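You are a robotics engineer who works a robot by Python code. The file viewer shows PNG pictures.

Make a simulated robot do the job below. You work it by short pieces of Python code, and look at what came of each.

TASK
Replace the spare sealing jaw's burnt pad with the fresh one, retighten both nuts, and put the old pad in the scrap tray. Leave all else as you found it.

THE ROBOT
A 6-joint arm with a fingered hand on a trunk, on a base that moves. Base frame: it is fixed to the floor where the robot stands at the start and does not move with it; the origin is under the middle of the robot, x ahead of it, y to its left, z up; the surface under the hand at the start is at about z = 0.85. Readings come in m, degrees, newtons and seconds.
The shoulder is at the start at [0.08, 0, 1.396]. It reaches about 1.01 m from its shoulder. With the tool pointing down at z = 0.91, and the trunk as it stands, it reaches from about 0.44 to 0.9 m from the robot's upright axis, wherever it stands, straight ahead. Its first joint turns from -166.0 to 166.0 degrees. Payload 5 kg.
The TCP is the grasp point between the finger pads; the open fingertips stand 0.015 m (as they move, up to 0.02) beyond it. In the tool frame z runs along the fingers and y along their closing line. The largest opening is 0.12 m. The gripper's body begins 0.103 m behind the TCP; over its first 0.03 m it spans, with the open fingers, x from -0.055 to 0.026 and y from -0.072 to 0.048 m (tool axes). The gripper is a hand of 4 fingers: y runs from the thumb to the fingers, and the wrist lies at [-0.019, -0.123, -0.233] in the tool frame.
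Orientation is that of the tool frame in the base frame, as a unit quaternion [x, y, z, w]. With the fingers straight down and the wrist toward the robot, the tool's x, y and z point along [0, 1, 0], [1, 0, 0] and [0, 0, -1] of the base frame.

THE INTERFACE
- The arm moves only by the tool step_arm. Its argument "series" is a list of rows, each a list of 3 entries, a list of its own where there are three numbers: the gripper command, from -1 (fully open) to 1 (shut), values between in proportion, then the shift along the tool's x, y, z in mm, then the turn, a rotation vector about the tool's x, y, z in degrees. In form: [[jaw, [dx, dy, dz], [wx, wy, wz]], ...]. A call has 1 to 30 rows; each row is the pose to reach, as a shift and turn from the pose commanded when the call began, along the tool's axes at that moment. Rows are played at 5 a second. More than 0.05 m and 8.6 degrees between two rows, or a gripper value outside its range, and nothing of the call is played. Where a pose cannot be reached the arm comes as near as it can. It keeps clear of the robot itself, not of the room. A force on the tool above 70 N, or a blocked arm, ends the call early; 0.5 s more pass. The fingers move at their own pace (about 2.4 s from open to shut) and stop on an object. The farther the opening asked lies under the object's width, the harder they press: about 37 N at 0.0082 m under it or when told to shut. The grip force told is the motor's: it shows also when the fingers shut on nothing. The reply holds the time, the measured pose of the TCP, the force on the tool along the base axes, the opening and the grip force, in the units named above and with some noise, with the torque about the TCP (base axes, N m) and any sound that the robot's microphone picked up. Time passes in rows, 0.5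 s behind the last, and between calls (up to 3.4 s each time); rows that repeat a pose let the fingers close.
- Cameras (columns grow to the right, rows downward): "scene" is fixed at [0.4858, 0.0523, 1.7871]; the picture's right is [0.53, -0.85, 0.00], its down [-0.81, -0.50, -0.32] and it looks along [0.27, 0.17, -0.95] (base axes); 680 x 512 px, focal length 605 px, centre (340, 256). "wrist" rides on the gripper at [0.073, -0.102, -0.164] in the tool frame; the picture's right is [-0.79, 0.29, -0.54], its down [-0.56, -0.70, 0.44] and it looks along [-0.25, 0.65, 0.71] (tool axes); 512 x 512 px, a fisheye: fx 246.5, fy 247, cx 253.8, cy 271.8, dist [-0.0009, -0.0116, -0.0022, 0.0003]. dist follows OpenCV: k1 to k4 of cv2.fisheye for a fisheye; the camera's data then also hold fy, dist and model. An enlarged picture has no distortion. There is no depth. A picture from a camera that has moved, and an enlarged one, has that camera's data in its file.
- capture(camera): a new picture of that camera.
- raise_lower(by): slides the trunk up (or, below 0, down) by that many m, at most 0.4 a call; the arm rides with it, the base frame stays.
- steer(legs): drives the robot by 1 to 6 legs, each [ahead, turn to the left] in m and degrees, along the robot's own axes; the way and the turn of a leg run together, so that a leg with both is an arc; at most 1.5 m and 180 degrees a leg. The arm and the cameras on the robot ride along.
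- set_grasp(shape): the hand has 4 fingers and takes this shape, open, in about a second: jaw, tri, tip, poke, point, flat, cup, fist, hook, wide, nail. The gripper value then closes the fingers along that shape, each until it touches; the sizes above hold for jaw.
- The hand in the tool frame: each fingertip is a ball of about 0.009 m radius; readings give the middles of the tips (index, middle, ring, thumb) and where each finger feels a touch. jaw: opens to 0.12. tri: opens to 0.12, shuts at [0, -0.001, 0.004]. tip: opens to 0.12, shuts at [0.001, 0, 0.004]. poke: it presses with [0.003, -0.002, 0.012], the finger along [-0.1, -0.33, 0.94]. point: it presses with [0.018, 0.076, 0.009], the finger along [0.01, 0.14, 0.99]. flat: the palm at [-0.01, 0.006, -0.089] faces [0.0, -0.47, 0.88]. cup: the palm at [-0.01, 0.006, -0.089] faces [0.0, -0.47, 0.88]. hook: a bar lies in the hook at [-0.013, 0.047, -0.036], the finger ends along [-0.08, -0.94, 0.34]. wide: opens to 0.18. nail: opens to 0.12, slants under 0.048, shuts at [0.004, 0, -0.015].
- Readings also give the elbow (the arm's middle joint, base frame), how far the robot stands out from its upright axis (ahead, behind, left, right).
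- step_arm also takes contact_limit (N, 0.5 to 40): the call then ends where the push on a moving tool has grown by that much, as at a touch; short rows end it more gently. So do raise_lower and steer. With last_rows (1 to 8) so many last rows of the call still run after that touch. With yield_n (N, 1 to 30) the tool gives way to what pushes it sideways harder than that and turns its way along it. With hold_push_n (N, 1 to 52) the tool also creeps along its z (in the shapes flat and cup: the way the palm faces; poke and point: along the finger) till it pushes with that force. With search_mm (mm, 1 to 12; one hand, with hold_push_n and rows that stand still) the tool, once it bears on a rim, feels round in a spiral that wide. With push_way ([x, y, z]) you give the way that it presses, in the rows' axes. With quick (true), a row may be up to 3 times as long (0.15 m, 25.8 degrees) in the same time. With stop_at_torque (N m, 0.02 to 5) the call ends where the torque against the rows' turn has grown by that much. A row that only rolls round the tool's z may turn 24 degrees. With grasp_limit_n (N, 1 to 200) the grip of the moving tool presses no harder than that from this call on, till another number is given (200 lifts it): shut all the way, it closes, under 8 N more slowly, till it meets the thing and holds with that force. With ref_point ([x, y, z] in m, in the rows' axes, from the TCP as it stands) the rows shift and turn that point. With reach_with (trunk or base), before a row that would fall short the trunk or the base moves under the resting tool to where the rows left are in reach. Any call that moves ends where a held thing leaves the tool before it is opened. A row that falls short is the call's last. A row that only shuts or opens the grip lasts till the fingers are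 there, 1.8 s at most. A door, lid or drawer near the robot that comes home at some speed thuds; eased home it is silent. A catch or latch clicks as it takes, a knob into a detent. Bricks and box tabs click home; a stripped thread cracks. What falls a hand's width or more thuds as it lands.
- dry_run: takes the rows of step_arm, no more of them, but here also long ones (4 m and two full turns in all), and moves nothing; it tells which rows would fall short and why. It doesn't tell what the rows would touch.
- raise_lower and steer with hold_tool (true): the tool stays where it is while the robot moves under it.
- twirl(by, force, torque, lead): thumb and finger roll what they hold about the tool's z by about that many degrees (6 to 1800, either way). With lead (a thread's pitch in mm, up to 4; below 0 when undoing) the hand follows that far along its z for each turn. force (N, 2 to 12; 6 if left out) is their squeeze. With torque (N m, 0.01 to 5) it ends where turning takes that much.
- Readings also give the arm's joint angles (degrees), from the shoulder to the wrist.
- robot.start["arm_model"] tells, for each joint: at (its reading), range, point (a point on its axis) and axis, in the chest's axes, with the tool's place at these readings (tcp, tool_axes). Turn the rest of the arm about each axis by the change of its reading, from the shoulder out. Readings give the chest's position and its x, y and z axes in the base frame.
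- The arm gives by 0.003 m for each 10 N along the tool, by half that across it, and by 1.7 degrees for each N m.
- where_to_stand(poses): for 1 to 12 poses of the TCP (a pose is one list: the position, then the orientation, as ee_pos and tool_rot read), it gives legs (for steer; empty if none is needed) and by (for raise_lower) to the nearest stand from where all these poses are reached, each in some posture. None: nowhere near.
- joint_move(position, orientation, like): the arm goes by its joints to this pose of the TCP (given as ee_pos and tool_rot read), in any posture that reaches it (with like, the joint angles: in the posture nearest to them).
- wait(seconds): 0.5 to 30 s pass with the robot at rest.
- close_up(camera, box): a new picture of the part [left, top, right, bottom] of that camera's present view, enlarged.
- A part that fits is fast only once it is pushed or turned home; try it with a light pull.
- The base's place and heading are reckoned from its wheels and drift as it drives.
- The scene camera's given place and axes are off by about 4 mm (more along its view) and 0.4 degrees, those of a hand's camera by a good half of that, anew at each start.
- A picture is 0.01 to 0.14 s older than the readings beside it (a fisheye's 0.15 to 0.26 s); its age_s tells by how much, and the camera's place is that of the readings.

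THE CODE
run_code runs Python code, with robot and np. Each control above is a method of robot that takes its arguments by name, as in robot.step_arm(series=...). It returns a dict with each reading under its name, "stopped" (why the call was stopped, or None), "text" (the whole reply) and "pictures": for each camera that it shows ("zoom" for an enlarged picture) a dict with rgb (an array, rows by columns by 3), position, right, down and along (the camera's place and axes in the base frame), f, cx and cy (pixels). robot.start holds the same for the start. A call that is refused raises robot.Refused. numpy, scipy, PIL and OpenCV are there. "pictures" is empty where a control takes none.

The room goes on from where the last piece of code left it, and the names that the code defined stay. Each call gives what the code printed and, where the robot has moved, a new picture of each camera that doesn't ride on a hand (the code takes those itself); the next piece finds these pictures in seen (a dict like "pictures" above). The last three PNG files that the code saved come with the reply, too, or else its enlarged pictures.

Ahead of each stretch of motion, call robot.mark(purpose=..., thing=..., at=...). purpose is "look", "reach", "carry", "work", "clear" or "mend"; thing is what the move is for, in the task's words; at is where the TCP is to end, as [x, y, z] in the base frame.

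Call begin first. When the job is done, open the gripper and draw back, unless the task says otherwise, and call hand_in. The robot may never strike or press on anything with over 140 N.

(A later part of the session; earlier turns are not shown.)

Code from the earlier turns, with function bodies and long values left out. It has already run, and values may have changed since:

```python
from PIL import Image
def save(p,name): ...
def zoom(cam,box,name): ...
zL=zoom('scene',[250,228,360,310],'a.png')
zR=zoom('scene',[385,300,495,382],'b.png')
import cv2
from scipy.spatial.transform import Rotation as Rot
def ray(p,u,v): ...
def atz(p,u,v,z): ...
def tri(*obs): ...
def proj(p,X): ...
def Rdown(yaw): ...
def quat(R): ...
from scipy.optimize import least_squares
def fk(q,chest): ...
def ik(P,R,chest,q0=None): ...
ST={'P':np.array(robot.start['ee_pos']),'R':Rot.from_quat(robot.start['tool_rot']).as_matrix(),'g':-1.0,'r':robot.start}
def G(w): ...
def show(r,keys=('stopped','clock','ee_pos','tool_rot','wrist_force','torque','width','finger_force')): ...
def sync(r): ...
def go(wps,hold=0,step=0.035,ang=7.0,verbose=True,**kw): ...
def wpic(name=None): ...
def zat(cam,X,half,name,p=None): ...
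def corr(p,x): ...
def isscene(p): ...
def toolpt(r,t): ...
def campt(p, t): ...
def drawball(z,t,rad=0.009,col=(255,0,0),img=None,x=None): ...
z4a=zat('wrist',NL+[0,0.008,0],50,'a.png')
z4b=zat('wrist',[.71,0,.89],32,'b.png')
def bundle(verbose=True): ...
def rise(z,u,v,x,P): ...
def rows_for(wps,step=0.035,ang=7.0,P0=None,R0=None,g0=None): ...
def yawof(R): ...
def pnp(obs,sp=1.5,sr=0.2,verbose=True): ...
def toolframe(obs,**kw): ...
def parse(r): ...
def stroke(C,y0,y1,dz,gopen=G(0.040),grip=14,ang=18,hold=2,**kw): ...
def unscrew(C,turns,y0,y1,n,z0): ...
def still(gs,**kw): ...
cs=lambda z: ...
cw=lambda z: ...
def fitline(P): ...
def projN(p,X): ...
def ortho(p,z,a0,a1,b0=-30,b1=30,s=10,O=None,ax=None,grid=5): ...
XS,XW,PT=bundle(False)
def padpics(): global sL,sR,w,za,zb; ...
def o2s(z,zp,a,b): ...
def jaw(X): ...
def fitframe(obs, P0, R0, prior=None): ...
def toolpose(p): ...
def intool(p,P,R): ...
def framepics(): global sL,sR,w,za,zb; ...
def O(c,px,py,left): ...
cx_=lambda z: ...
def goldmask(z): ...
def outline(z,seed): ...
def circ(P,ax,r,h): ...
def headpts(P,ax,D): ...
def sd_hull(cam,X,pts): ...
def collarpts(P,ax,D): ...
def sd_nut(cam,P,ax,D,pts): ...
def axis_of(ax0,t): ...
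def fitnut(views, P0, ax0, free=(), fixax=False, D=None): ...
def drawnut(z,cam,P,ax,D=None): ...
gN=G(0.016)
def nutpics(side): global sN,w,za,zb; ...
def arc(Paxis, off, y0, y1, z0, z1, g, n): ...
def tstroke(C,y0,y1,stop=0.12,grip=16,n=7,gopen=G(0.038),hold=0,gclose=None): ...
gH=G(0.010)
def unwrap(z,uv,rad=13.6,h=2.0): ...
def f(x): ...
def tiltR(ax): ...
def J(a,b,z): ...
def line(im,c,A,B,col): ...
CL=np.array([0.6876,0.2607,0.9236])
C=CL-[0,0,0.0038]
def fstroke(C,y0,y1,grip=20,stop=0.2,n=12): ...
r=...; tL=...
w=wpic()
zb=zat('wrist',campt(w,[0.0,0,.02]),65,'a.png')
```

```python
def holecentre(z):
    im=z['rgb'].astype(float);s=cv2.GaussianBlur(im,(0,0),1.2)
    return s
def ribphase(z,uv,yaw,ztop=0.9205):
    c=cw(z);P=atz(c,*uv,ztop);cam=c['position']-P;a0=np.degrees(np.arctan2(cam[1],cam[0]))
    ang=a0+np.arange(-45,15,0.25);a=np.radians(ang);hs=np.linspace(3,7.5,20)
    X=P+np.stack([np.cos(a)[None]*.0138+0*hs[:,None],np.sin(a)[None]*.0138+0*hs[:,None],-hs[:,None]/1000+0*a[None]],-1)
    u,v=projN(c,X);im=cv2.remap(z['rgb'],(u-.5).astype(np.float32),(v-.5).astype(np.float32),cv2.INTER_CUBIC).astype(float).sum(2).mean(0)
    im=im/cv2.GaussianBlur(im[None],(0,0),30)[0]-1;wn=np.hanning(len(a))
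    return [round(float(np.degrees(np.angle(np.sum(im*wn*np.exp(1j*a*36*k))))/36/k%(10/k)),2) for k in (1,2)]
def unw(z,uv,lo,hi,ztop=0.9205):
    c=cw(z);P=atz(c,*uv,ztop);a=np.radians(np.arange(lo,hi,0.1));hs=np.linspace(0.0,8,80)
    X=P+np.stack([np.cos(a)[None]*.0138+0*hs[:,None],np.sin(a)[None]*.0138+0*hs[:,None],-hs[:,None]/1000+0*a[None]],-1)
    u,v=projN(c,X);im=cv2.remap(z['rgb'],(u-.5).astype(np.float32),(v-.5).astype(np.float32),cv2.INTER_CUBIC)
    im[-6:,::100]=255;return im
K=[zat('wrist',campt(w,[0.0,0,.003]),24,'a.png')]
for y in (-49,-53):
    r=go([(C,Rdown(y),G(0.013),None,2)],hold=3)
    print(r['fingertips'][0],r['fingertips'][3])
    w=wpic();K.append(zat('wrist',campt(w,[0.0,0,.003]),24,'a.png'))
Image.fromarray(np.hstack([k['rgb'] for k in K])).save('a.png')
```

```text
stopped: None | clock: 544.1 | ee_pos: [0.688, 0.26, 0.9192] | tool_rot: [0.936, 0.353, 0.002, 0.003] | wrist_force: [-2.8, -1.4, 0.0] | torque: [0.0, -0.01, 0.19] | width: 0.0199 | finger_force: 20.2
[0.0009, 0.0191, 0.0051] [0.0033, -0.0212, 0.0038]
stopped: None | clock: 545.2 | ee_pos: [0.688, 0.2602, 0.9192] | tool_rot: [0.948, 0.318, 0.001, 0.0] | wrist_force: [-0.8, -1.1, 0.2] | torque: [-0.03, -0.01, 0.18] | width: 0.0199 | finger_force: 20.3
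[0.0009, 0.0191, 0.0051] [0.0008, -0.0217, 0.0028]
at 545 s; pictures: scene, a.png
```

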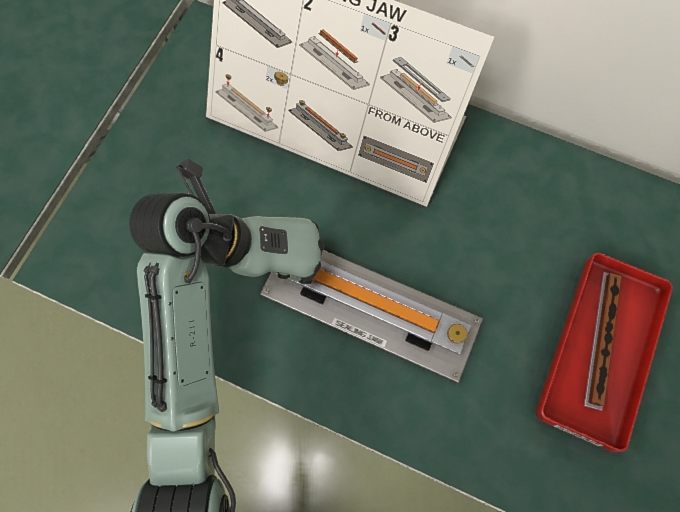

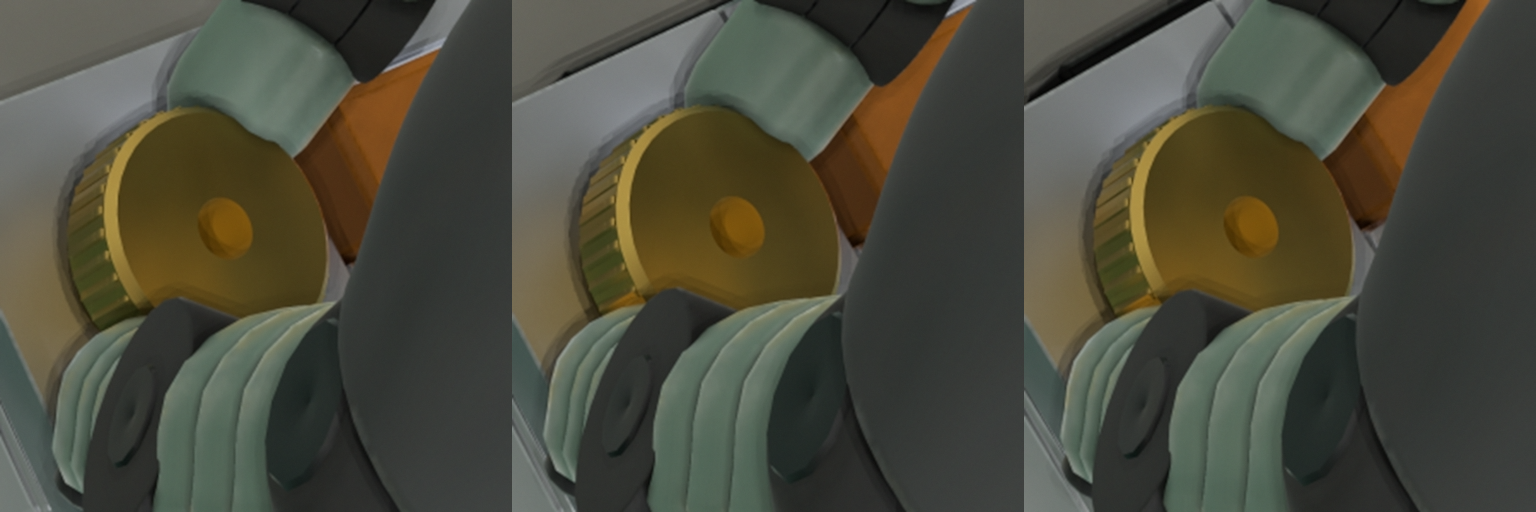

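```python
uvs=[(225,228.5),(225,227),(227,226)]
Image.fromarray(np.vstack([unw(k,uv,40,130) for k,uv in zip(K,uvs)])).save('a.png')
print([ribphase(k,uv,0) for k,uv in zip(K,uvs)])
# the right nut's height against the first picture, same box
zRn=zoom('scene',[385,300,495,382],'b.png')
def shift(a,b,box):
    x0,y0,x1,y1=box;A=cv2.cvtColor(a,cv2.COLOR_RGB2GRAY).astype(np.float32);B=cv2.cvtColor(b,cv2.COLOR_RGB2GRAY).astype(np.float32)
    up=lambda m:cv2.resize(m,None,fx=8,fy=8,interpolation=cv2.INTER_CUBIC)
    m=cv2.matchTemplate(up(B[y0-6:y1+6,x0-6:x1+6]),up(A[y0:y1,x0:x1]),cv2.TM_CCOEFF_NORMED);_,s,_,p=cv2.minMaxLoc(m);return (np.array(p)-48)/8,round(s,3)
print('nut',shift(zR['rgb'],zRn['rgb'],(385,145,515,275)),'screw',shift(zR['rgb'],zRn['rgb'],(540,108,592,155)),'frame corner',shift(zR['rgb'],zRn['rgb'],(440,310,485,350)))
print('1 mm up',proj(cs(zR),PT['nutR']+[0,0,.001])-proj(cs(zR),PT['nutR']))
```

```text
[[5.32, 0.63], [7.49, 3.35], [5.22, 0.89]]
nut (array([-0.125,  0.125]), 0.975) screw (array([0., 0.]), 0.998) frame corner (array([-1.125, -3.75 ]), 0.997)
1 mm up [ 0.7902 -0.8318]
at 545 s; pictures: a.png, b.png
```

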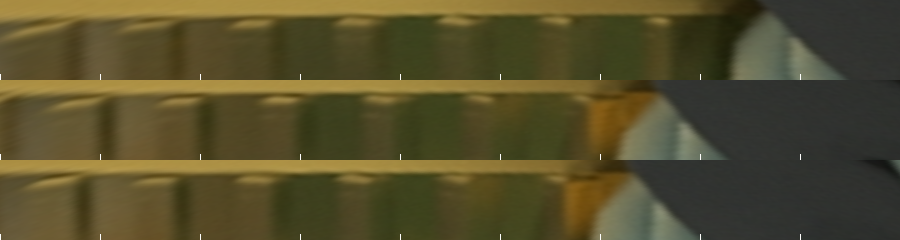

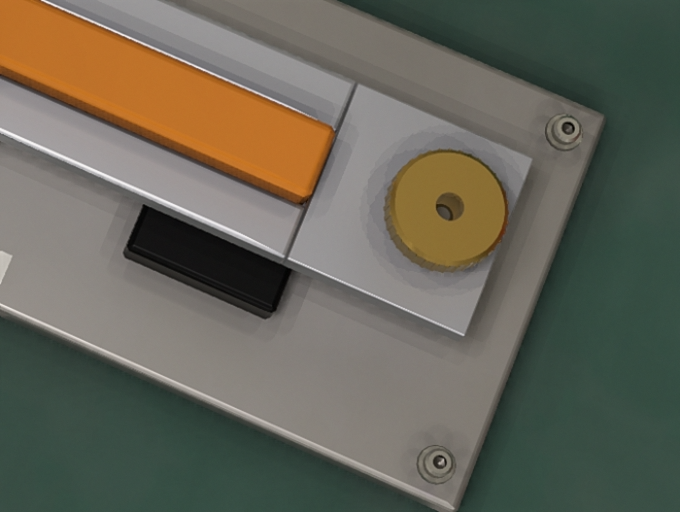

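```python
tL+=10/360
go([(C,Rdown(-44),G(0.031),None,10)],verbose=False)
ST['g']=G(0.037)
r,a=fstroke(C,55,15,grip=24,stop=0.27,n=7)
if a is not None:
    tL+=a/360
    for y in (-15,-45):
        ft=r['fingertips']
        if r['stopped'] or r['torque'][2]>0.265 or ft[0][0]-ft[3][0]>0.008: break
        y0=yawof(ST['R'])
        r=go([(C,Rdown(y),G(0.012),None,5)],hold=2,stop_at_torque=0.12,grasp_limit_n=26)
        tL+=(y0-yawof(Rot.from_quat(r['tool_rot']).as_matrix()))/360;print(tL,r['fingertips'][0],r['fingertips'][3],r.get('sound'))
w=wpic();zb=zat('wrist',campt(w,[0.0,0,.02]),65,'a.png')
```

```text
552.4 [0.6863, 0.2645, 0.9186] yaw 15 F [-0.2, 9.1, 0.5] T [0.09, 0.02, 0.19] 24.5 [0.0026, 0.0184, 0.0047] [0.0027, -0.0199, 0.0026] None None
stopped: None | clock: 554.5 | ee_pos: [0.6919, 0.273, 0.9206] | tool_rot: [0.791, 0.612, 0.007, -0.002] | wrist_force: [13.3, 26.5, -0.3] | torque: [-0.06, -0.06, 0.02] | width: 0.0097 | finger_force: 2.1
4.235300275426772 [0.003, 0.0098, 0.0037] [0.0081, -0.0027, 0.0001] None
stopped: None | clock: 556.3 | ee_pos: [0.6924, 0.265, 0.9211] | tool_rot: [0.924, 0.383, 0.006, 0.001] | wrist_force: [10.4, 11.0, 1.3] | torque: [0.08, -0.03, 0.0] | width: 0.0079 | finger_force: 0.8
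4.318560493243513 [0.0026, 0.0144, 0.0065] [0.0074, -0.0166, 0.0047] None
at 556 s; pictures: scene, a.png
```

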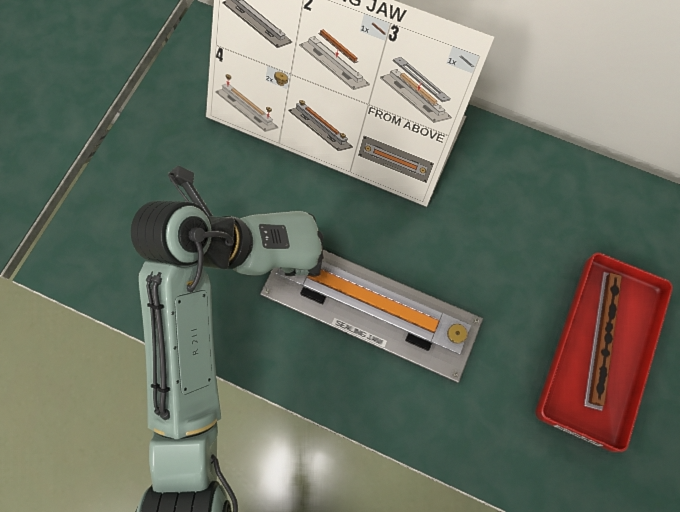

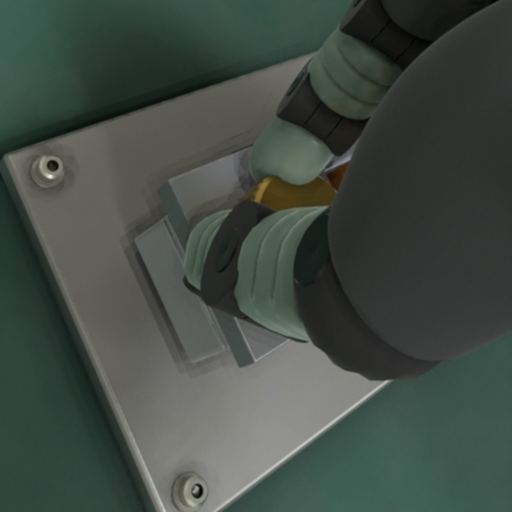

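```python
robot.mark(purpose='mend',thing='left nut',at=C.tolist())
r=go([(C,Rdown(-40),G(0.038))],hold=1,grasp_limit_n=14,verbose=False)
r=go([(C,Rdown(10),G(0.06),None,13)],hold=2)
print(r['fingertips'],r.get('touch'),r.get('mean force'))
w=wpic('w.png');zb=zat('wrist',campt(w,[0.008,0,.022]),70,'a.png');kA=zat('wrist',campt(w,[0.0,0,.003]),24,'b.png')
for n in ('sNL','sFL','nutL','pFL','pNL'):print(n,proj(cw(zb),PT[n]))
```

```text
stopped: None | clock: 560.0 | ee_pos: [0.6883, 0.2617, 0.9192] | tool_rot: [0.643, 0.766, 0.0, 0.003] | wrist_force: [-0.3, -0.4, -0.7] | torque: [-0.02, -0.01, -0.01] | width: 0.0592 | finger_force: 0.1
[[0.0005, 0.0395, 0.0044], [-0.0121, -0.0049, -0.0564], [-0.0332, -0.0086, -0.0659], [-0.0007, -0.0413, 0.0032]] None [-0.11, 0.55, 0.09]
sNL [ 63.7354 374.7613]
sFL [213.0236 118.8038]
nutL [316.3853 221.4445]
pFL [196.7093  94.9886]
pNL [  9.5637 393.3746]
at 560 s; pictures: scene, w.png, a.png, b.png
```

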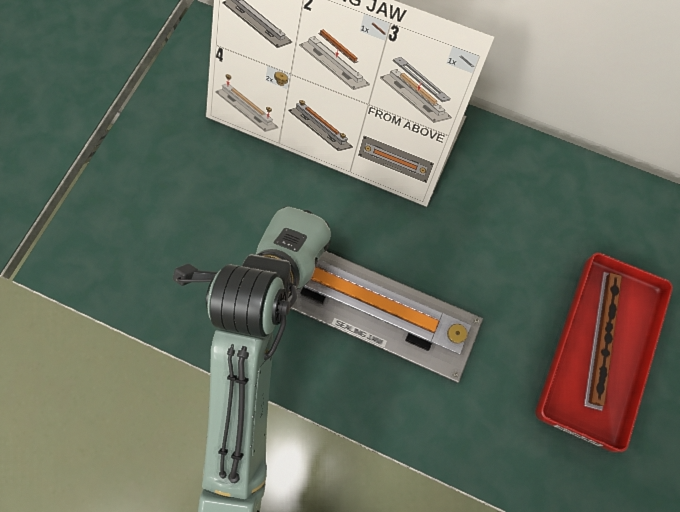

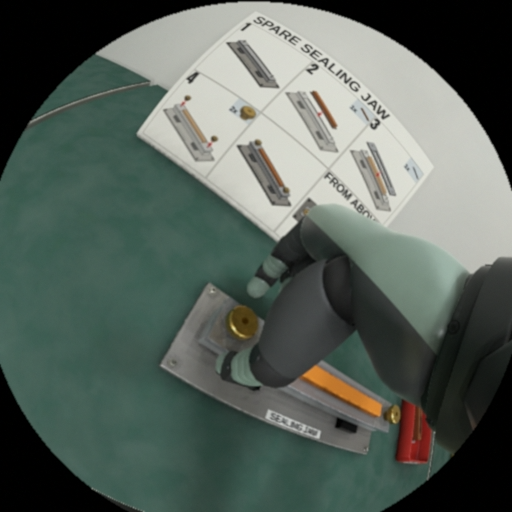

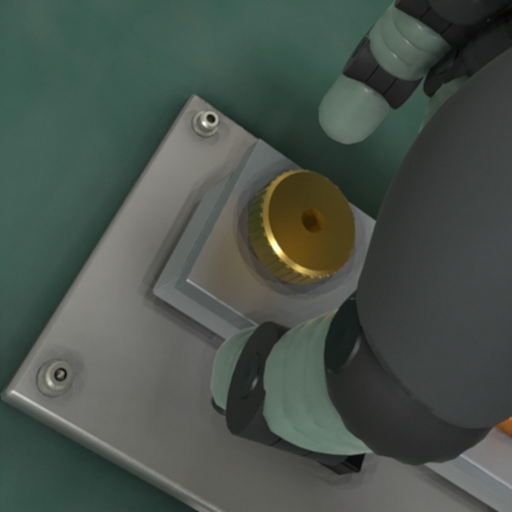

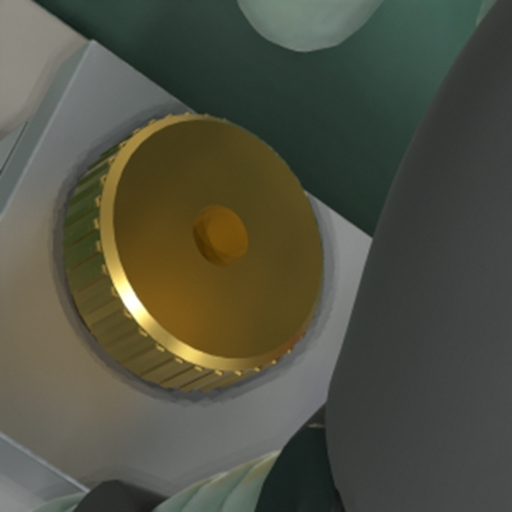

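```python
def darkc(z,u,v,rad=6):
    g=cv2.cvtColor(z['rgb'],cv2.COLOR_RGB2GRAY).astype(float);y,x=np.mgrid[:g.shape[0],:g.shape[1]];m=(np.hypot(x-u,y-v)<rad);t=g[m].min()+35
    wt=np.clip(t-g,0,None)*m;return (wt*x).sum()/wt.sum()+.5,(wt*y).sum()/wt.sum()+.5
zA=zat('wrist',PT['sFL'],14,'a.png');zB=zat('wrist',PT['sNL'],14,'b.png');zC=zat('wrist',PT['sNR'],14,'c.png')
Image.fromarray(np.hstack([zA['rgb'],zB['rgb'],zC['rgb']])).save('a.png')
ob={'sNL':(zb,61,374),'sFL':(zb,211,118),'pFL':(zb,195,94),'pNL':(zb,3,395)}
x=pnp(ob);print('now',rise(kA,221,235.5,x,PT['nutL']),rise(zb,312,220.5,x,PT['nutL']))
ob={'sFL':(z4a,100,104.5),'pFL':(z4a,74,69),'sNR':(z4b,176,348),'pNR':(z4b,177,385)}
x0=pnp(ob);print('start',rise(z4a,260.5,259,x0,PT['nutL']))
```

```text
base shift mm [ 0.8675 -0.8281 -1.1004] rot [-0.0495 -0.0286  0.0694] res [-1.5  1.2 -0.1 -0.1 -0.4 -0.   1.8 -1.1]
now (array([-0.2217]), array([1.7607, 3.0934])) (array([-0.7337]), array([0.8071, 1.418 ]))
base shift mm [ 0.1603 -1.1379  0.6372] rot [-0.1454 -0.0366 -0.0257] res [-0.1  0.   0.1  0.   0.5 -0.1 -0.4  0.1]
start (array([-0.0671]), array([0.5783, 1.0293]))
at 560 s; pictures: b.png, c.png, a.png
```

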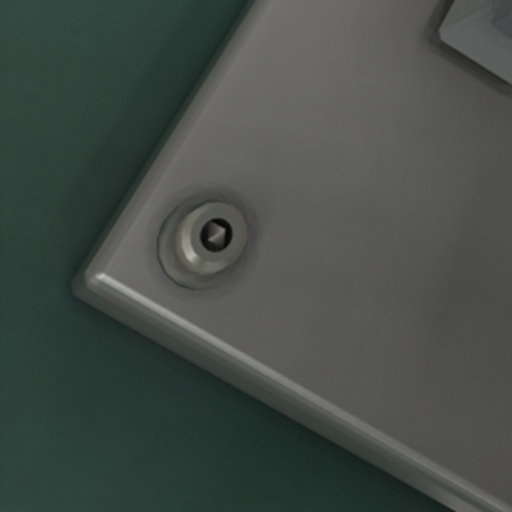

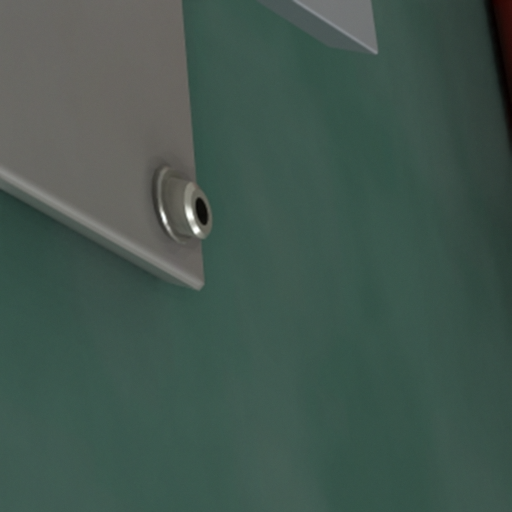

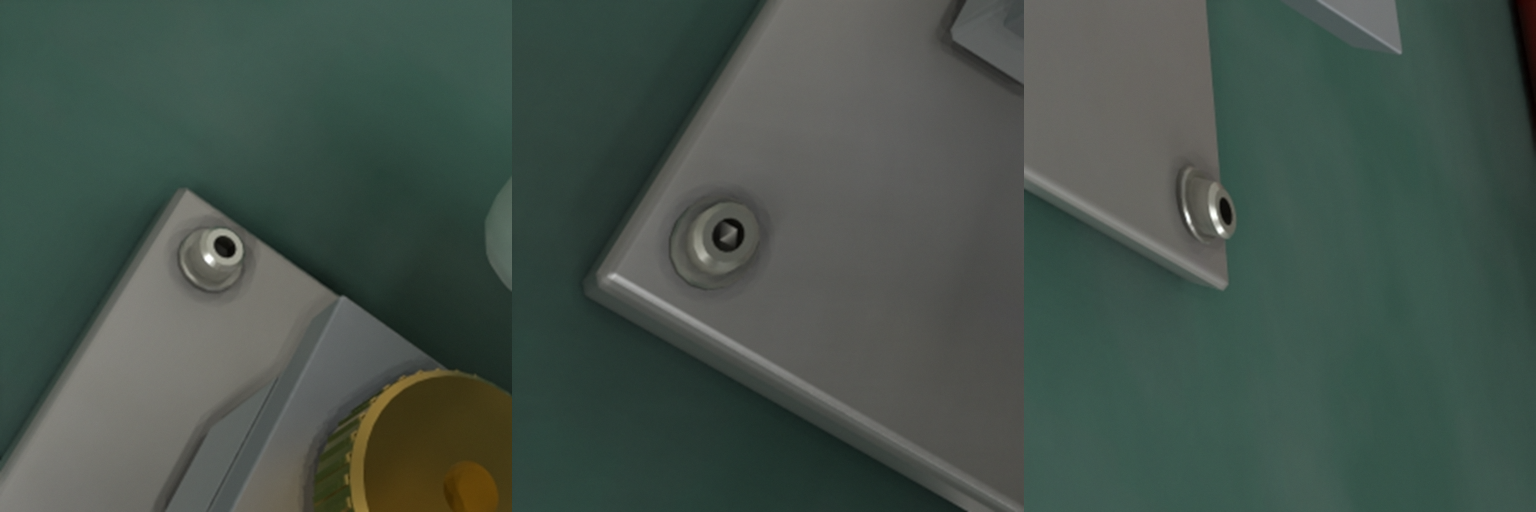

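```python
robot.mark(purpose='reach',thing='left nut',at=C.tolist())
r=go([(C+[0,0,.026],Rdown(30),G(0.09))],verbose=False)
r=robot.set_grasp(shape='tri');ST['g']=-1
R5=Rdown(52);C3=C+R5[:,1]*0.0005
r=go([(C3+[0,0,.024],R5,G(0.038),None,4),(C3+[0,0,.012],R5,G(0.038),0.006),(C3,R5,G(0.038),0.006)],hold=1,verbose=False)
print(r['fingertips'],r['wrist_force'],r['width'])
if np.linalg.norm(r['wrist_force'])<3:
    r=go([(C3,R5,G(0.010))],hold=3,grasp_limit_n=16)
    print(r['fingertips'],r.get('touch'),r.get('mean force'))
w=wpic();kB=zat('wrist',campt(w,[0.0,0,.003]),30,'a.png')
```

```text
[[0.0104, 0.0285, 0.005], [-0.0115, 0.0284, 0.004], [-0.0332, -0.0086, -0.0645], [-0.0004, -0.0293, 0.0024]] [0.2, 0.7, -0.3] 0.0388
stopped: None | clock: 566.3 | ee_pos: [0.687, 0.261, 0.9186] | tool_rot: [0.325, 0.946, 0.001, 0.001] | wrist_force: [-2.6, -2.3, 0.0] | torque: [0.01, 0.01, 0.05] | width: 0.024 | finger_force: 16.4
[[0.0114, 0.0182, 0.0048], [-0.0128, 0.0169, 0.0031], [-0.0331, -0.006, -0.0772], [0.0006, -0.0209, 0.0024]] [[0.0063, 0.012, 0.0035], [-0.0081, 0.0105, 0.0031], None, [0.0009, -0.0141, 0.0032]] [-1.95, -2.37, 0.22]
at 566 s; pictures: scene, a.png
```

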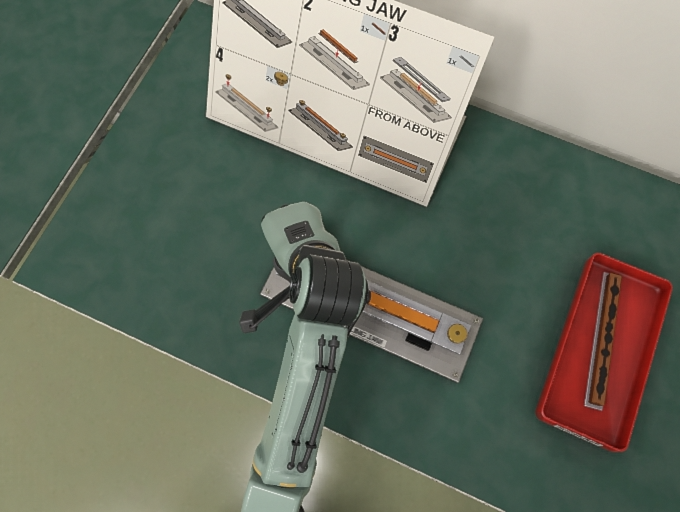

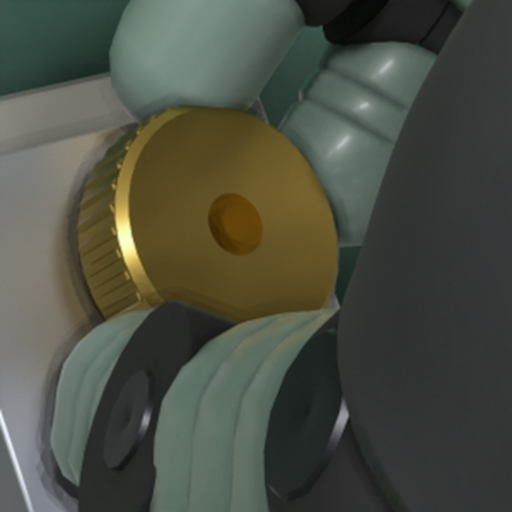

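```python
robot.mark(purpose='work',thing='left nut',at=C3.tolist())
off=np.array([-0.0002,-0.0011]);A=C3+R5@np.array([*off,0])-R5[:,1]*0.0004
K=[kB];y0=52
for y in (20,-14):
    r=go(arc(A,off,y0,y,C3[2],C3[2],G(0.010),7),hold=2,stop_at_torque=0.3 if y0==52 else 0.15,grasp_limit_n=22);y0=y
    print(r['fingertips'],r.get('touch'),r.get('mean force'),r.get('sound'))
    w=wpic();K.append(zat('wrist',campt(w,[0.0,0,.003]),30,'a.png'))
    if r['stopped'] or r['torque'][2]>0.29 or np.hypot(*r['wrist_force'][:2])>7: break
Image.fromarray(np.hstack([k['rgb'] for k in K])).save('a.png')
```

```text
stopped: None | clock: 568.2 | ee_pos: [0.6875, 0.2605, 0.9197] | tool_rot: [0.571, 0.821, 0.002, -0.001] | wrist_force: [-3.5, 0.1, 0.1] | torque: [0.0, 0.01, 0.15] | width: 0.0202 | finger_force: 21.7
[[0.0122, 0.0165, 0.0035], [-0.0121, 0.0166, 0.003], [-0.0328, -0.0047, -0.0775], [-0.0024, -0.0199, 0.0029]] [[0.0081, 0.0112, 0.0039], [-0.0092, 0.0112, 0.0037], None, [-0.0023, -0.0128, 0.0036]] [-2.88, -0.1, -0.12] None
stopped: None | clock: 570.1 | ee_pos: [0.6878, 0.261, 0.9198] | tool_rot: [0.785, 0.619, 0.003, 0.0] | wrist_force: [-2.7, 2.0, 0.6] | torque: [0.02, 0.01, 0.21] | width: 0.0206 | finger_force: 21.4
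[[0.0109, 0.0166, 0.004], [-0.0121, 0.0173, 0.0039], [-0.0328, -0.0047, -0.0775], [0.0, -0.0193, 0.0031]] [[0.0081, 0.0113, 0.0039], [-0.0086, 0.0113, 0.0025], None, [-0.0005, -0.0133, 0.0032]] [-2.75, 1.58, 0.14] None
at 570 s; pictures: scene, a.png
```

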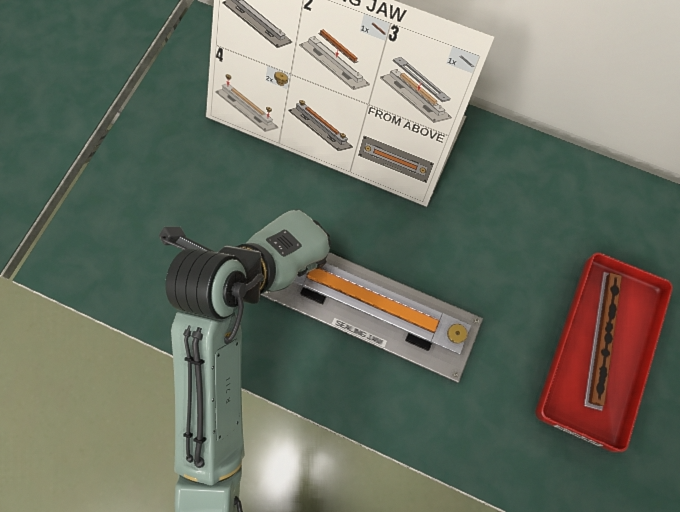

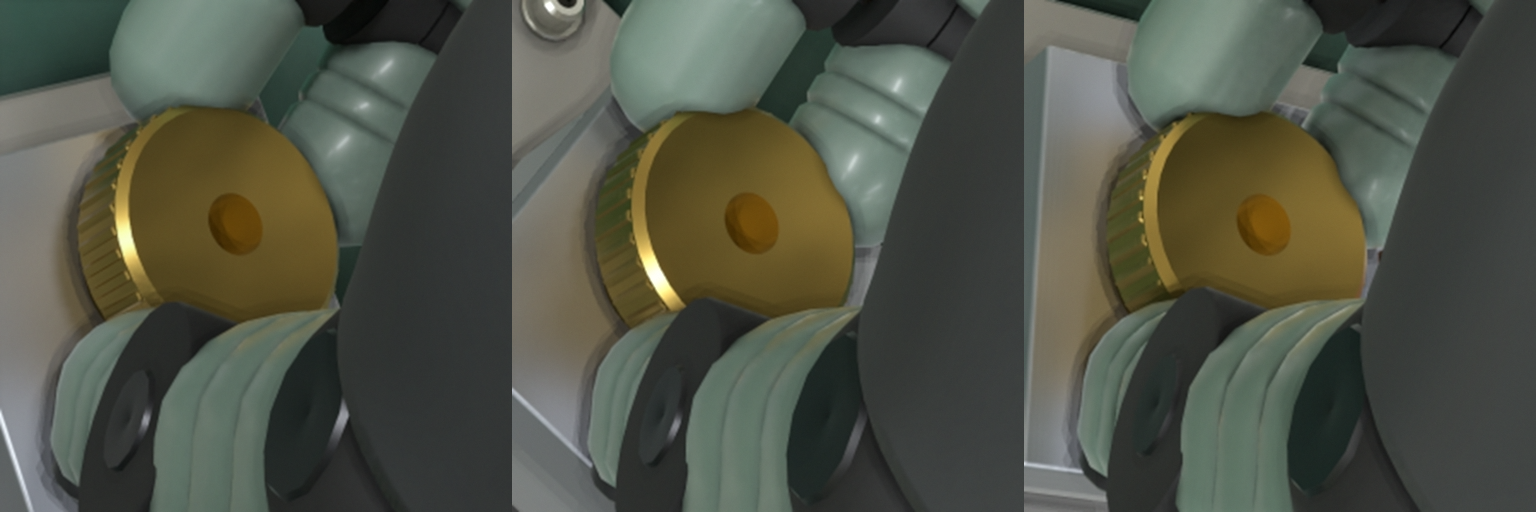

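```python
g3=G(0.010)
def tristroke(C3,ys,grip=24,goal=0.29):
    R5=Rdown(ys[0]);global K
    r=go([(ST['P'],ST['R'],G(0.034)),(C3,R5,G(0.036),None,17),(C3,R5,G(0.036)),(C3,R5,g3)],hold=2,grasp_limit_n=15)
    t=r.get('touch')
    if not t or any(t[i] is None for i in (0,1,3)) or np.hypot(*r['wrist_force'][:2])>6: print('no clean grip',t);return r
    off=np.array([-0.0002,-0.0008]);A=C3+R5@np.array([*off,0]);K=[]
    for i,(y0,y) in enumerate(zip(ys,ys[1:])):
        r=go(arc(A,off,y0,y,C3[2],C3[2],g3,max(3,int(abs(y-y0)/4))),hold=2,stop_at_torque=0.34 if i==0 else 0.14,grasp_limit_n=grip)
        print(r['fingertips'],r.get('mean force'),r.get('sound'))
        w=wpic();K.append(zat('wrist',campt(w,[0.0,0,.003]),30,'a.png'))
        if r['stopped'] or r['torque'][2]>goal or np.hypot(*r['wrist_force'][:2])>7: break
    Image.fromarray(np.hstack([k['rgb'] for k in K])).save('a.png');return r
r=tristroke(C,[52,27,6,-15])
```

```text
stopped: None | clock: 574.2 | ee_pos: [0.6879, 0.2604, 0.9197] | tool_rot: [0.327, 0.945, -0.001, 0.001] | wrist_force: [-0.8, -0.1, -0.1] | torque: [0.03, 0.04, -0.03] | width: 0.0195 | finger_force: 15.3
stopped: None | clock: 577.1 | ee_pos: [0.6877, 0.2607, 0.92] | tool_rot: [0.516, 0.856, 0.001, 0.001] | wrist_force: [-2.0, 0.4, 0.5] | torque: [0.05, -0.02, 0.33] | width: 0.015 | finger_force: 23.8
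[[0.0133, 0.0155, 0.005], [-0.0118, 0.0169, 0.0049], [-0.0332, -0.0052, -0.0776], [-0.003, -0.0202, 0.0022]] [-2.55, 1.29, 0.14] None
at 577 s; pictures: scene, a.png
```

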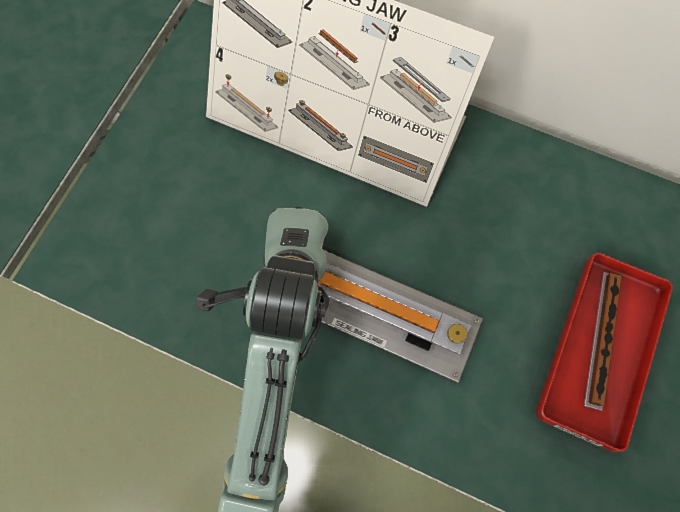

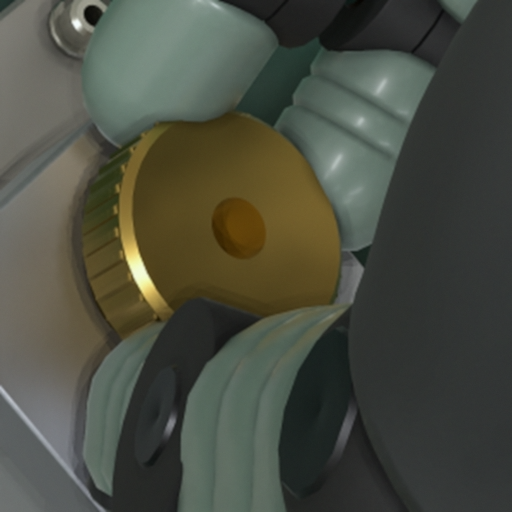

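```python
robot.mark(purpose='clear',thing='left nut',at=(ST['P']+[0,0,.03]).tolist())
r=still([G(0.03),G(0.042)])
CR3=np.array([0.7229,-0.0069,0.9198]);R3=Rdown(28)
r=go([(ST['P']+[0,0,.028],R3,G(0.042),0.014)],verbose=False)
robot.mark(purpose='reach',thing='right nut',at=CR3.tolist())
r=go([(ST['P']+[0.004,-0.03,.005],R3,G(0.042)),(CR3+[-0.003,0.02,.032],R3,G(0.042),0.04),(CR3+[0,0,.022],R3,G(0.042),0.02),(CR3+[0,0,.016],R3,G(0.042),0.006)],hold=2)
w=wpic();za=zat('wrist',PT['nutR']-[0,0,.003],30,'a.png');print(proj(cw(za),PT['nutR']),toolpose(w)[0])
zLn=zoom('scene',[250,228,360,310],'b.png')
print('nut',shift(zL['rgb'],zLn['rgb'],(195,148,322,275)),'screw',shift(zL['rgb'],zLn['rgb'],(235,65,285,110)))
print('1 mm up',proj(cs(zL),PT['nutL']+[0,0,.001])-proj(cs(zL),PT['nutL']))
```

```text
stopped: None | clock: 578.9 | ee_pos: [0.6879, 0.2606, 0.92] | tool_rot: [0.521, 0.854, -0.001, 0.001] | wrist_force: [-0.5, -0.1, -0.4] | torque: [0.01, 0.01, 0.0] | width: 0.0413 | finger_force: 0.2
stopped: None | clock: 582.3 | ee_pos: [0.7228, -0.0064, 0.9353] | tool_rot: [0.515, 0.857, 0.001, 0.002] | wrist_force: [-0.3, 0.1, -0.3] | torque: [-0.02, -0.04, 0.01] | width: 0.0421 | finger_force: 0.0
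[235.3709 231.1712] [ 0.7234 -0.0054  0.9355]
nut (array([0., 0.]), 0.98) screw (array([0., 0.]), 0.996)
1 mm up [-0.3024 -1.2608]
at 582 s; pictures: scene, a.png, b.png
```

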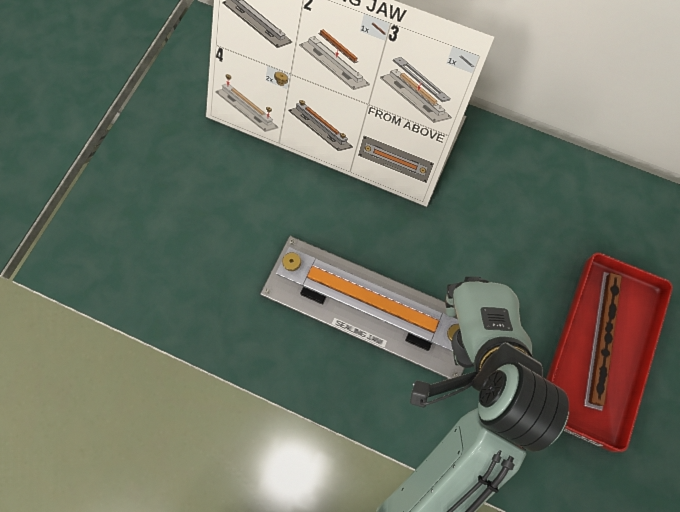

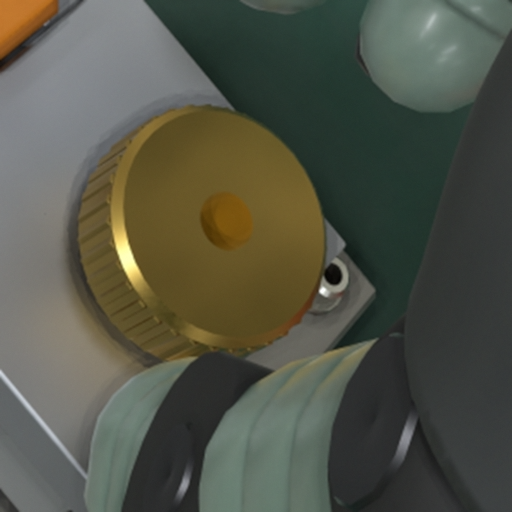

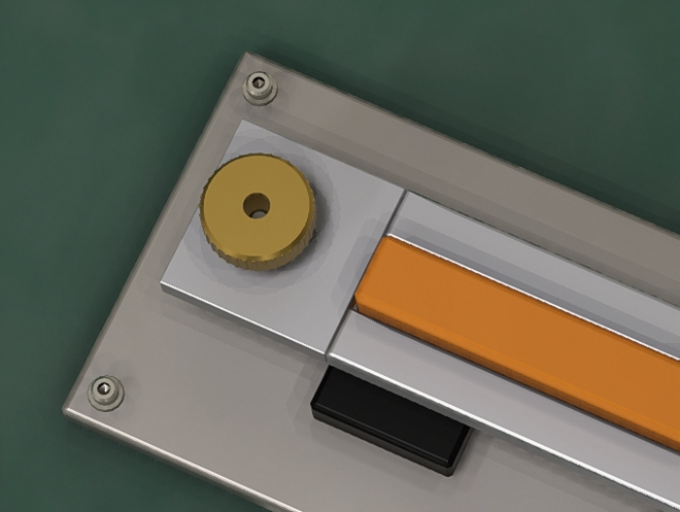

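```python
CR3=CR3+R3@np.array([0.0011,0.0004,0])
r=go([(CR3,R3,G(0.038),0.005),(CR3,R3,g3)],hold=3,grasp_limit_n=15)
print(r['fingertips'],r.get('touch'),r.get('mean force'))
t=r.get('touch')
if t and all(t[i] is not None for i in (0,1,3)) and np.hypot(*r['wrist_force'][:2])<6:
    robot.mark(purpose='work',thing='right nut',at=CR3.tolist())
    off=np.array([-0.0002,-0.0008]);A=CR3+R3@np.array([*off,0]);K=[];ys=[28,13,-2,-17,-32]
    for i,(y0,y) in enumerate(zip(ys,ys[1:])):
        r=go(arc(A,off,y0,y,CR3[2],CR3[2],g3,5),hold=2,stop_at_torque=0.36 if i==0 else 0.16,grasp_limit_n=24)
        print(r['fingertips'],r.get('mean force'),r.get('sound'))
        if r['stopped'] or r['torque'][2]>0.3 or np.hypot(*r['wrist_force'][:2])>7: break
w=wpic();za=zat('wrist',campt(w,[0.0,0,.003]),30,'a.png')
```

```text
stopped: None | clock: 585.3 | ee_pos: [0.7236, -0.0064, 0.919] | tool_rot: [0.515, 0.857, 0.0, 0.001] | wrist_force: [-0.8, 0.0, -0.9] | torque: [-0.02, -0.02, 0.0] | width: 0.0192 | finger_force: 14.8
[[0.0109, 0.016, 0.0051], [-0.0106, 0.0163, 0.0042], [-0.0325, -0.0062, -0.0752], [0.0001, -0.0213, 0.0027]] [[0.0076, 0.0111, 0.0052], [-0.006, 0.0112, 0.0034], None, [-0.0011, -0.015, 0.0031]] [-1.08, -0.17, 0.07]
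stopped: None | clock: 586.8 | ee_pos: [0.7232, -0.0049, 0.9185] | tool_rot: [0.62, 0.785, 0.0, 0.002] | wrist_force: [-2.0, 1.8, -0.2] | torque: [0.02, -0.03, 0.18] | width: 0.0164 | finger_force: 23.8
[[0.0122, 0.014, 0.0035], [-0.0112, 0.0174, 0.0047], [-0.0328, -0.0047, -0.0789], [-0.0043, -0.0193, 0.0033]] [-2.47, 2.1, -0.15] None
stopped: stopped in row 4: the torque grew by the amount asked; the commanded pose is now the measured one | clock: 588.3 | ee_pos: [0.7236, -0.0045, 0.9186] | tool_rot: [0.68, 0.733, 0.002, 0.002] | wrist_force: [0.1, 0.7, -0.1] | torque: [0.02, -0.1, 0.4] | width: 0.016 | finger_force: 23.6
[[0.0108, 0.0149, 0.004], [-0.0113, 0.0184, 0.0052], [-0.0328, -0.0047, -0.0789], [-0.0052, -0.0197, 0.0034]] None None
at 588 s; pictures: scene, a.png
```

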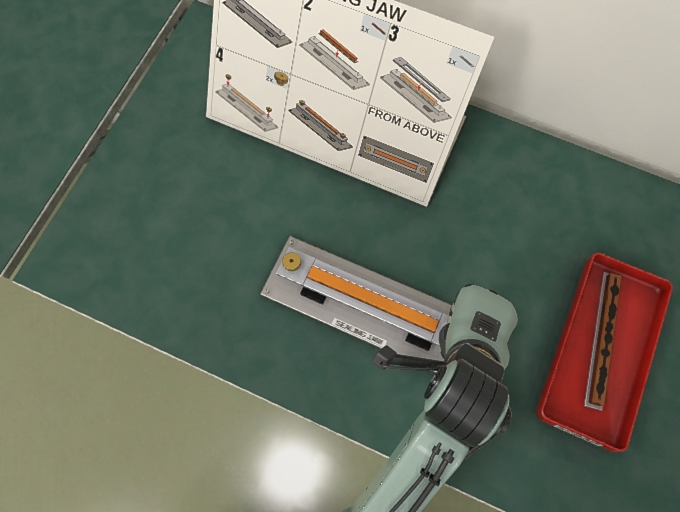

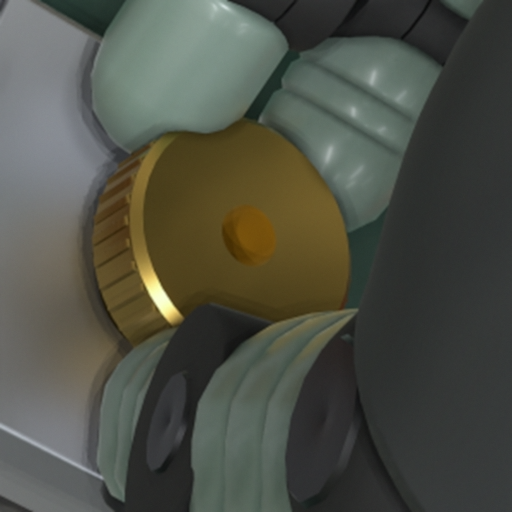

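```python
from scipy.ndimage import map_coordinates,gaussian_filter
def circfit(z,c0,r0,span=4.0,angs=None):
    g=gaussian_filter(z['rgb'].astype(float).sum(2),0.7);pts=[]
    for a in np.radians(np.arange(0,360,2) if angs is None else angs):
        rr=np.arange(r0-span,r0+span,0.1);pr=map_coordinates(g,[c0[1]+rr*np.sin(a),c0[0]+rr*np.cos(a)],order=3);d=np.abs(np.gradient(pr))**4
        rm=(d*rr).sum()/d.sum();pts.append([c0[0]+rm*np.cos(a),c0[1]+rm*np.sin(a)])
    pts=np.array(pts);s=least_squares(lambda x:np.hypot(*(pts-x[:2]).T)-x[2],[*c0,r0],loss='soft_l1',f_scale=0.3);return s.x
zLn=zoom('scene',[250,228,360,310],'a.png')
for nm,z in (('start',zL),('now',zLn)): print(nm,circfit(z,(256,205.5),13.3,3,angs=np.r_[140:400:2]),circfit(z,(256,205.5),52.5,2.2))
for nm,z in (('R start',zR),('R before',zRn)): print(nm,circfit(z,(450.5,206),14,3),circfit(z,(450.5,206),54.5,2.2))
big=lambda z:cv2.resize(z['rgb'][135:300,150:335],None,fx=4,fy=4,interpolation=cv2.INTER_CUBIC)
Image.fromarray(np.hstack([big(zL),big(zLn)])).save('a.png')
```

```text
start [256.1265 205.569   13.4272] [255.8997 205.0372  52.3981]
now [256.1176 205.5445  13.4351] [255.8744 204.9925  52.3373]
R start [449.5155 205.852   14.0599] [449.6815 206.0049  55.0768]
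R before [449.4373 206.1284  14.0652] [449.7342 206.0632  55.0511]
at 588 s; pictures: a.png
```

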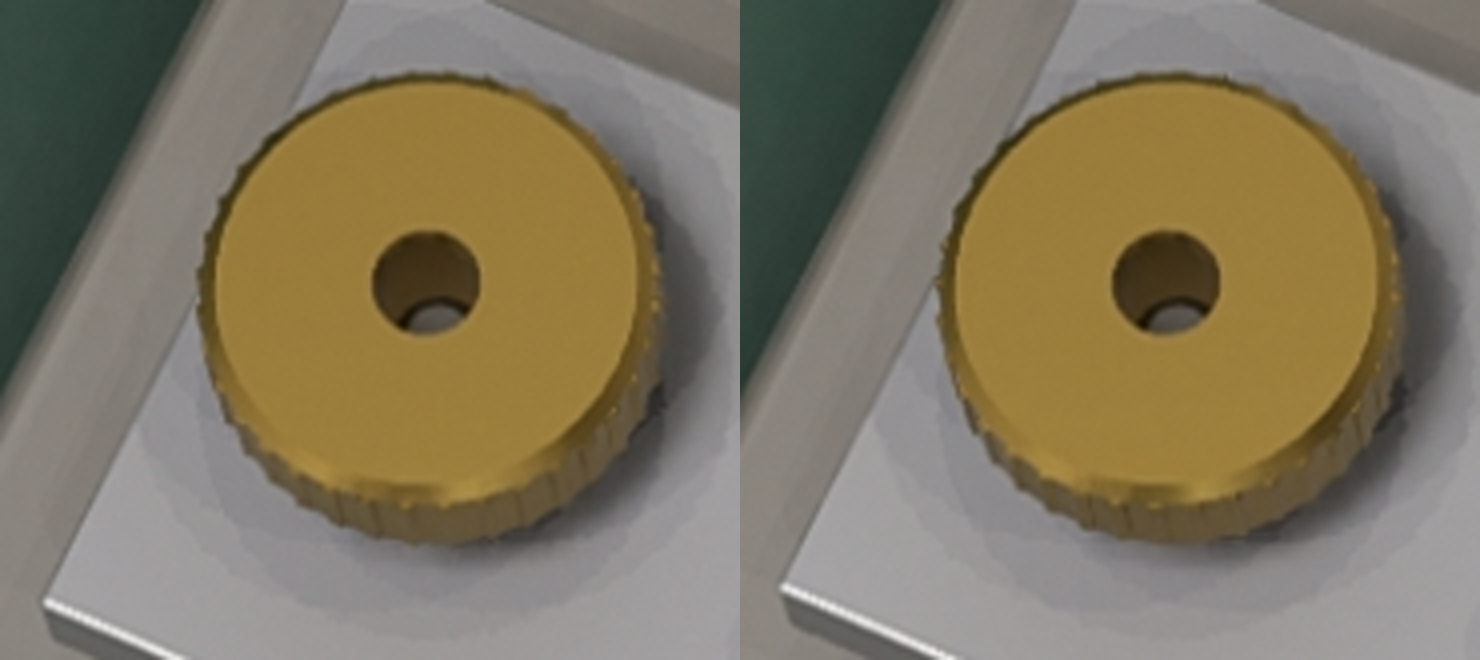

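```python
y=yawof(ST['R']);P=ST['P'].copy();Rc=ST['R'].copy()
r=go([(P,Rot.from_euler('z',-3,degrees=True).as_matrix()@Rc,g3,None,1.5)],hold=2,stop_at_torque=0.09);print(r['fingertips'],r.get('sound'))
robot.mark(purpose='clear',thing='right nut',at=(ST['P']+[0,0,.03]).tolist())
r=still([G(0.03),G(0.042)])
sync(r);R4=Rdown(30)
r=go([(ST['P']+[0,0,.028],Rdown(8),G(0.042),0.014)],verbose=False)
CL3=np.array([0.6879,0.2606,0.9198])
robot.mark(purpose='reach',thing='left nut',at=CL3.tolist())
r=go([(ST['P']+[-0.004,0.03,.005],Rdown(12),G(0.042)),(CL3+[0.003,-0.02,.032],R4,G(0.042),0.04),(CL3+[0,0,.022],R4,G(0.042),0.02),(CL3+[0,0,.016],R4,G(0.042),0.006)],hold=2)
w=wpic();za=zat('wrist',PT['nutL']-[0,0,.003],30,'a.png');print(proj(cw(za),PT['nutL']),toolpose(w)[0])
zRn=zoom('scene',[385,300,495,382],'b.png')
print(circfit(zRn,(450.5,206),14,3),circfit(zRn,(450.5,206),54.5,2.2))
```

```text
stopped: None | clock: 589.6 | ee_pos: [0.7281, -0.0013, 0.9196] | tool_rot: [0.701, 0.713, 0.003, 0.003] | wrist_force: [13.2, 7.0, -0.8] | torque: [-0.02, -0.05, -0.01] | width: 0.0088 | finger_force: 7.4
[[0.0109, 0.0107, 0.0042], [-0.0121, 0.0147, 0.0051], [-0.0328, -0.0047, -0.0789], [0.0153, 0.003, -0.0032]] None
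stopped: None | clock: 591.7 | ee_pos: [0.7268, -0.0023, 0.9209] | tool_rot: [0.701, 0.713, 0.003, 0.003] | wrist_force: [-0.4, 0.0, 0.0] | torque: [-0.02, -0.01, -0.03] | width: 0.0403 | finger_force: 0.0
stopped: None | clock: 595.1 | ee_pos: [0.6838, 0.2582, 0.9335] | tool_rot: [0.501, 0.865, -0.001, -0.001] | wrist_force: [-1.1, 0.0, -0.4] | torque: [-0.01, 0.01, -0.02] | width: 0.0403 | finger_force: 0.1
[238.262  224.5934] [0.683  0.2571 0.9328]
[449.4078 206.1564  14.0595] [449.6991 206.0424  55.0689]
at 595 s; pictures: scene, a.png, b.png
```

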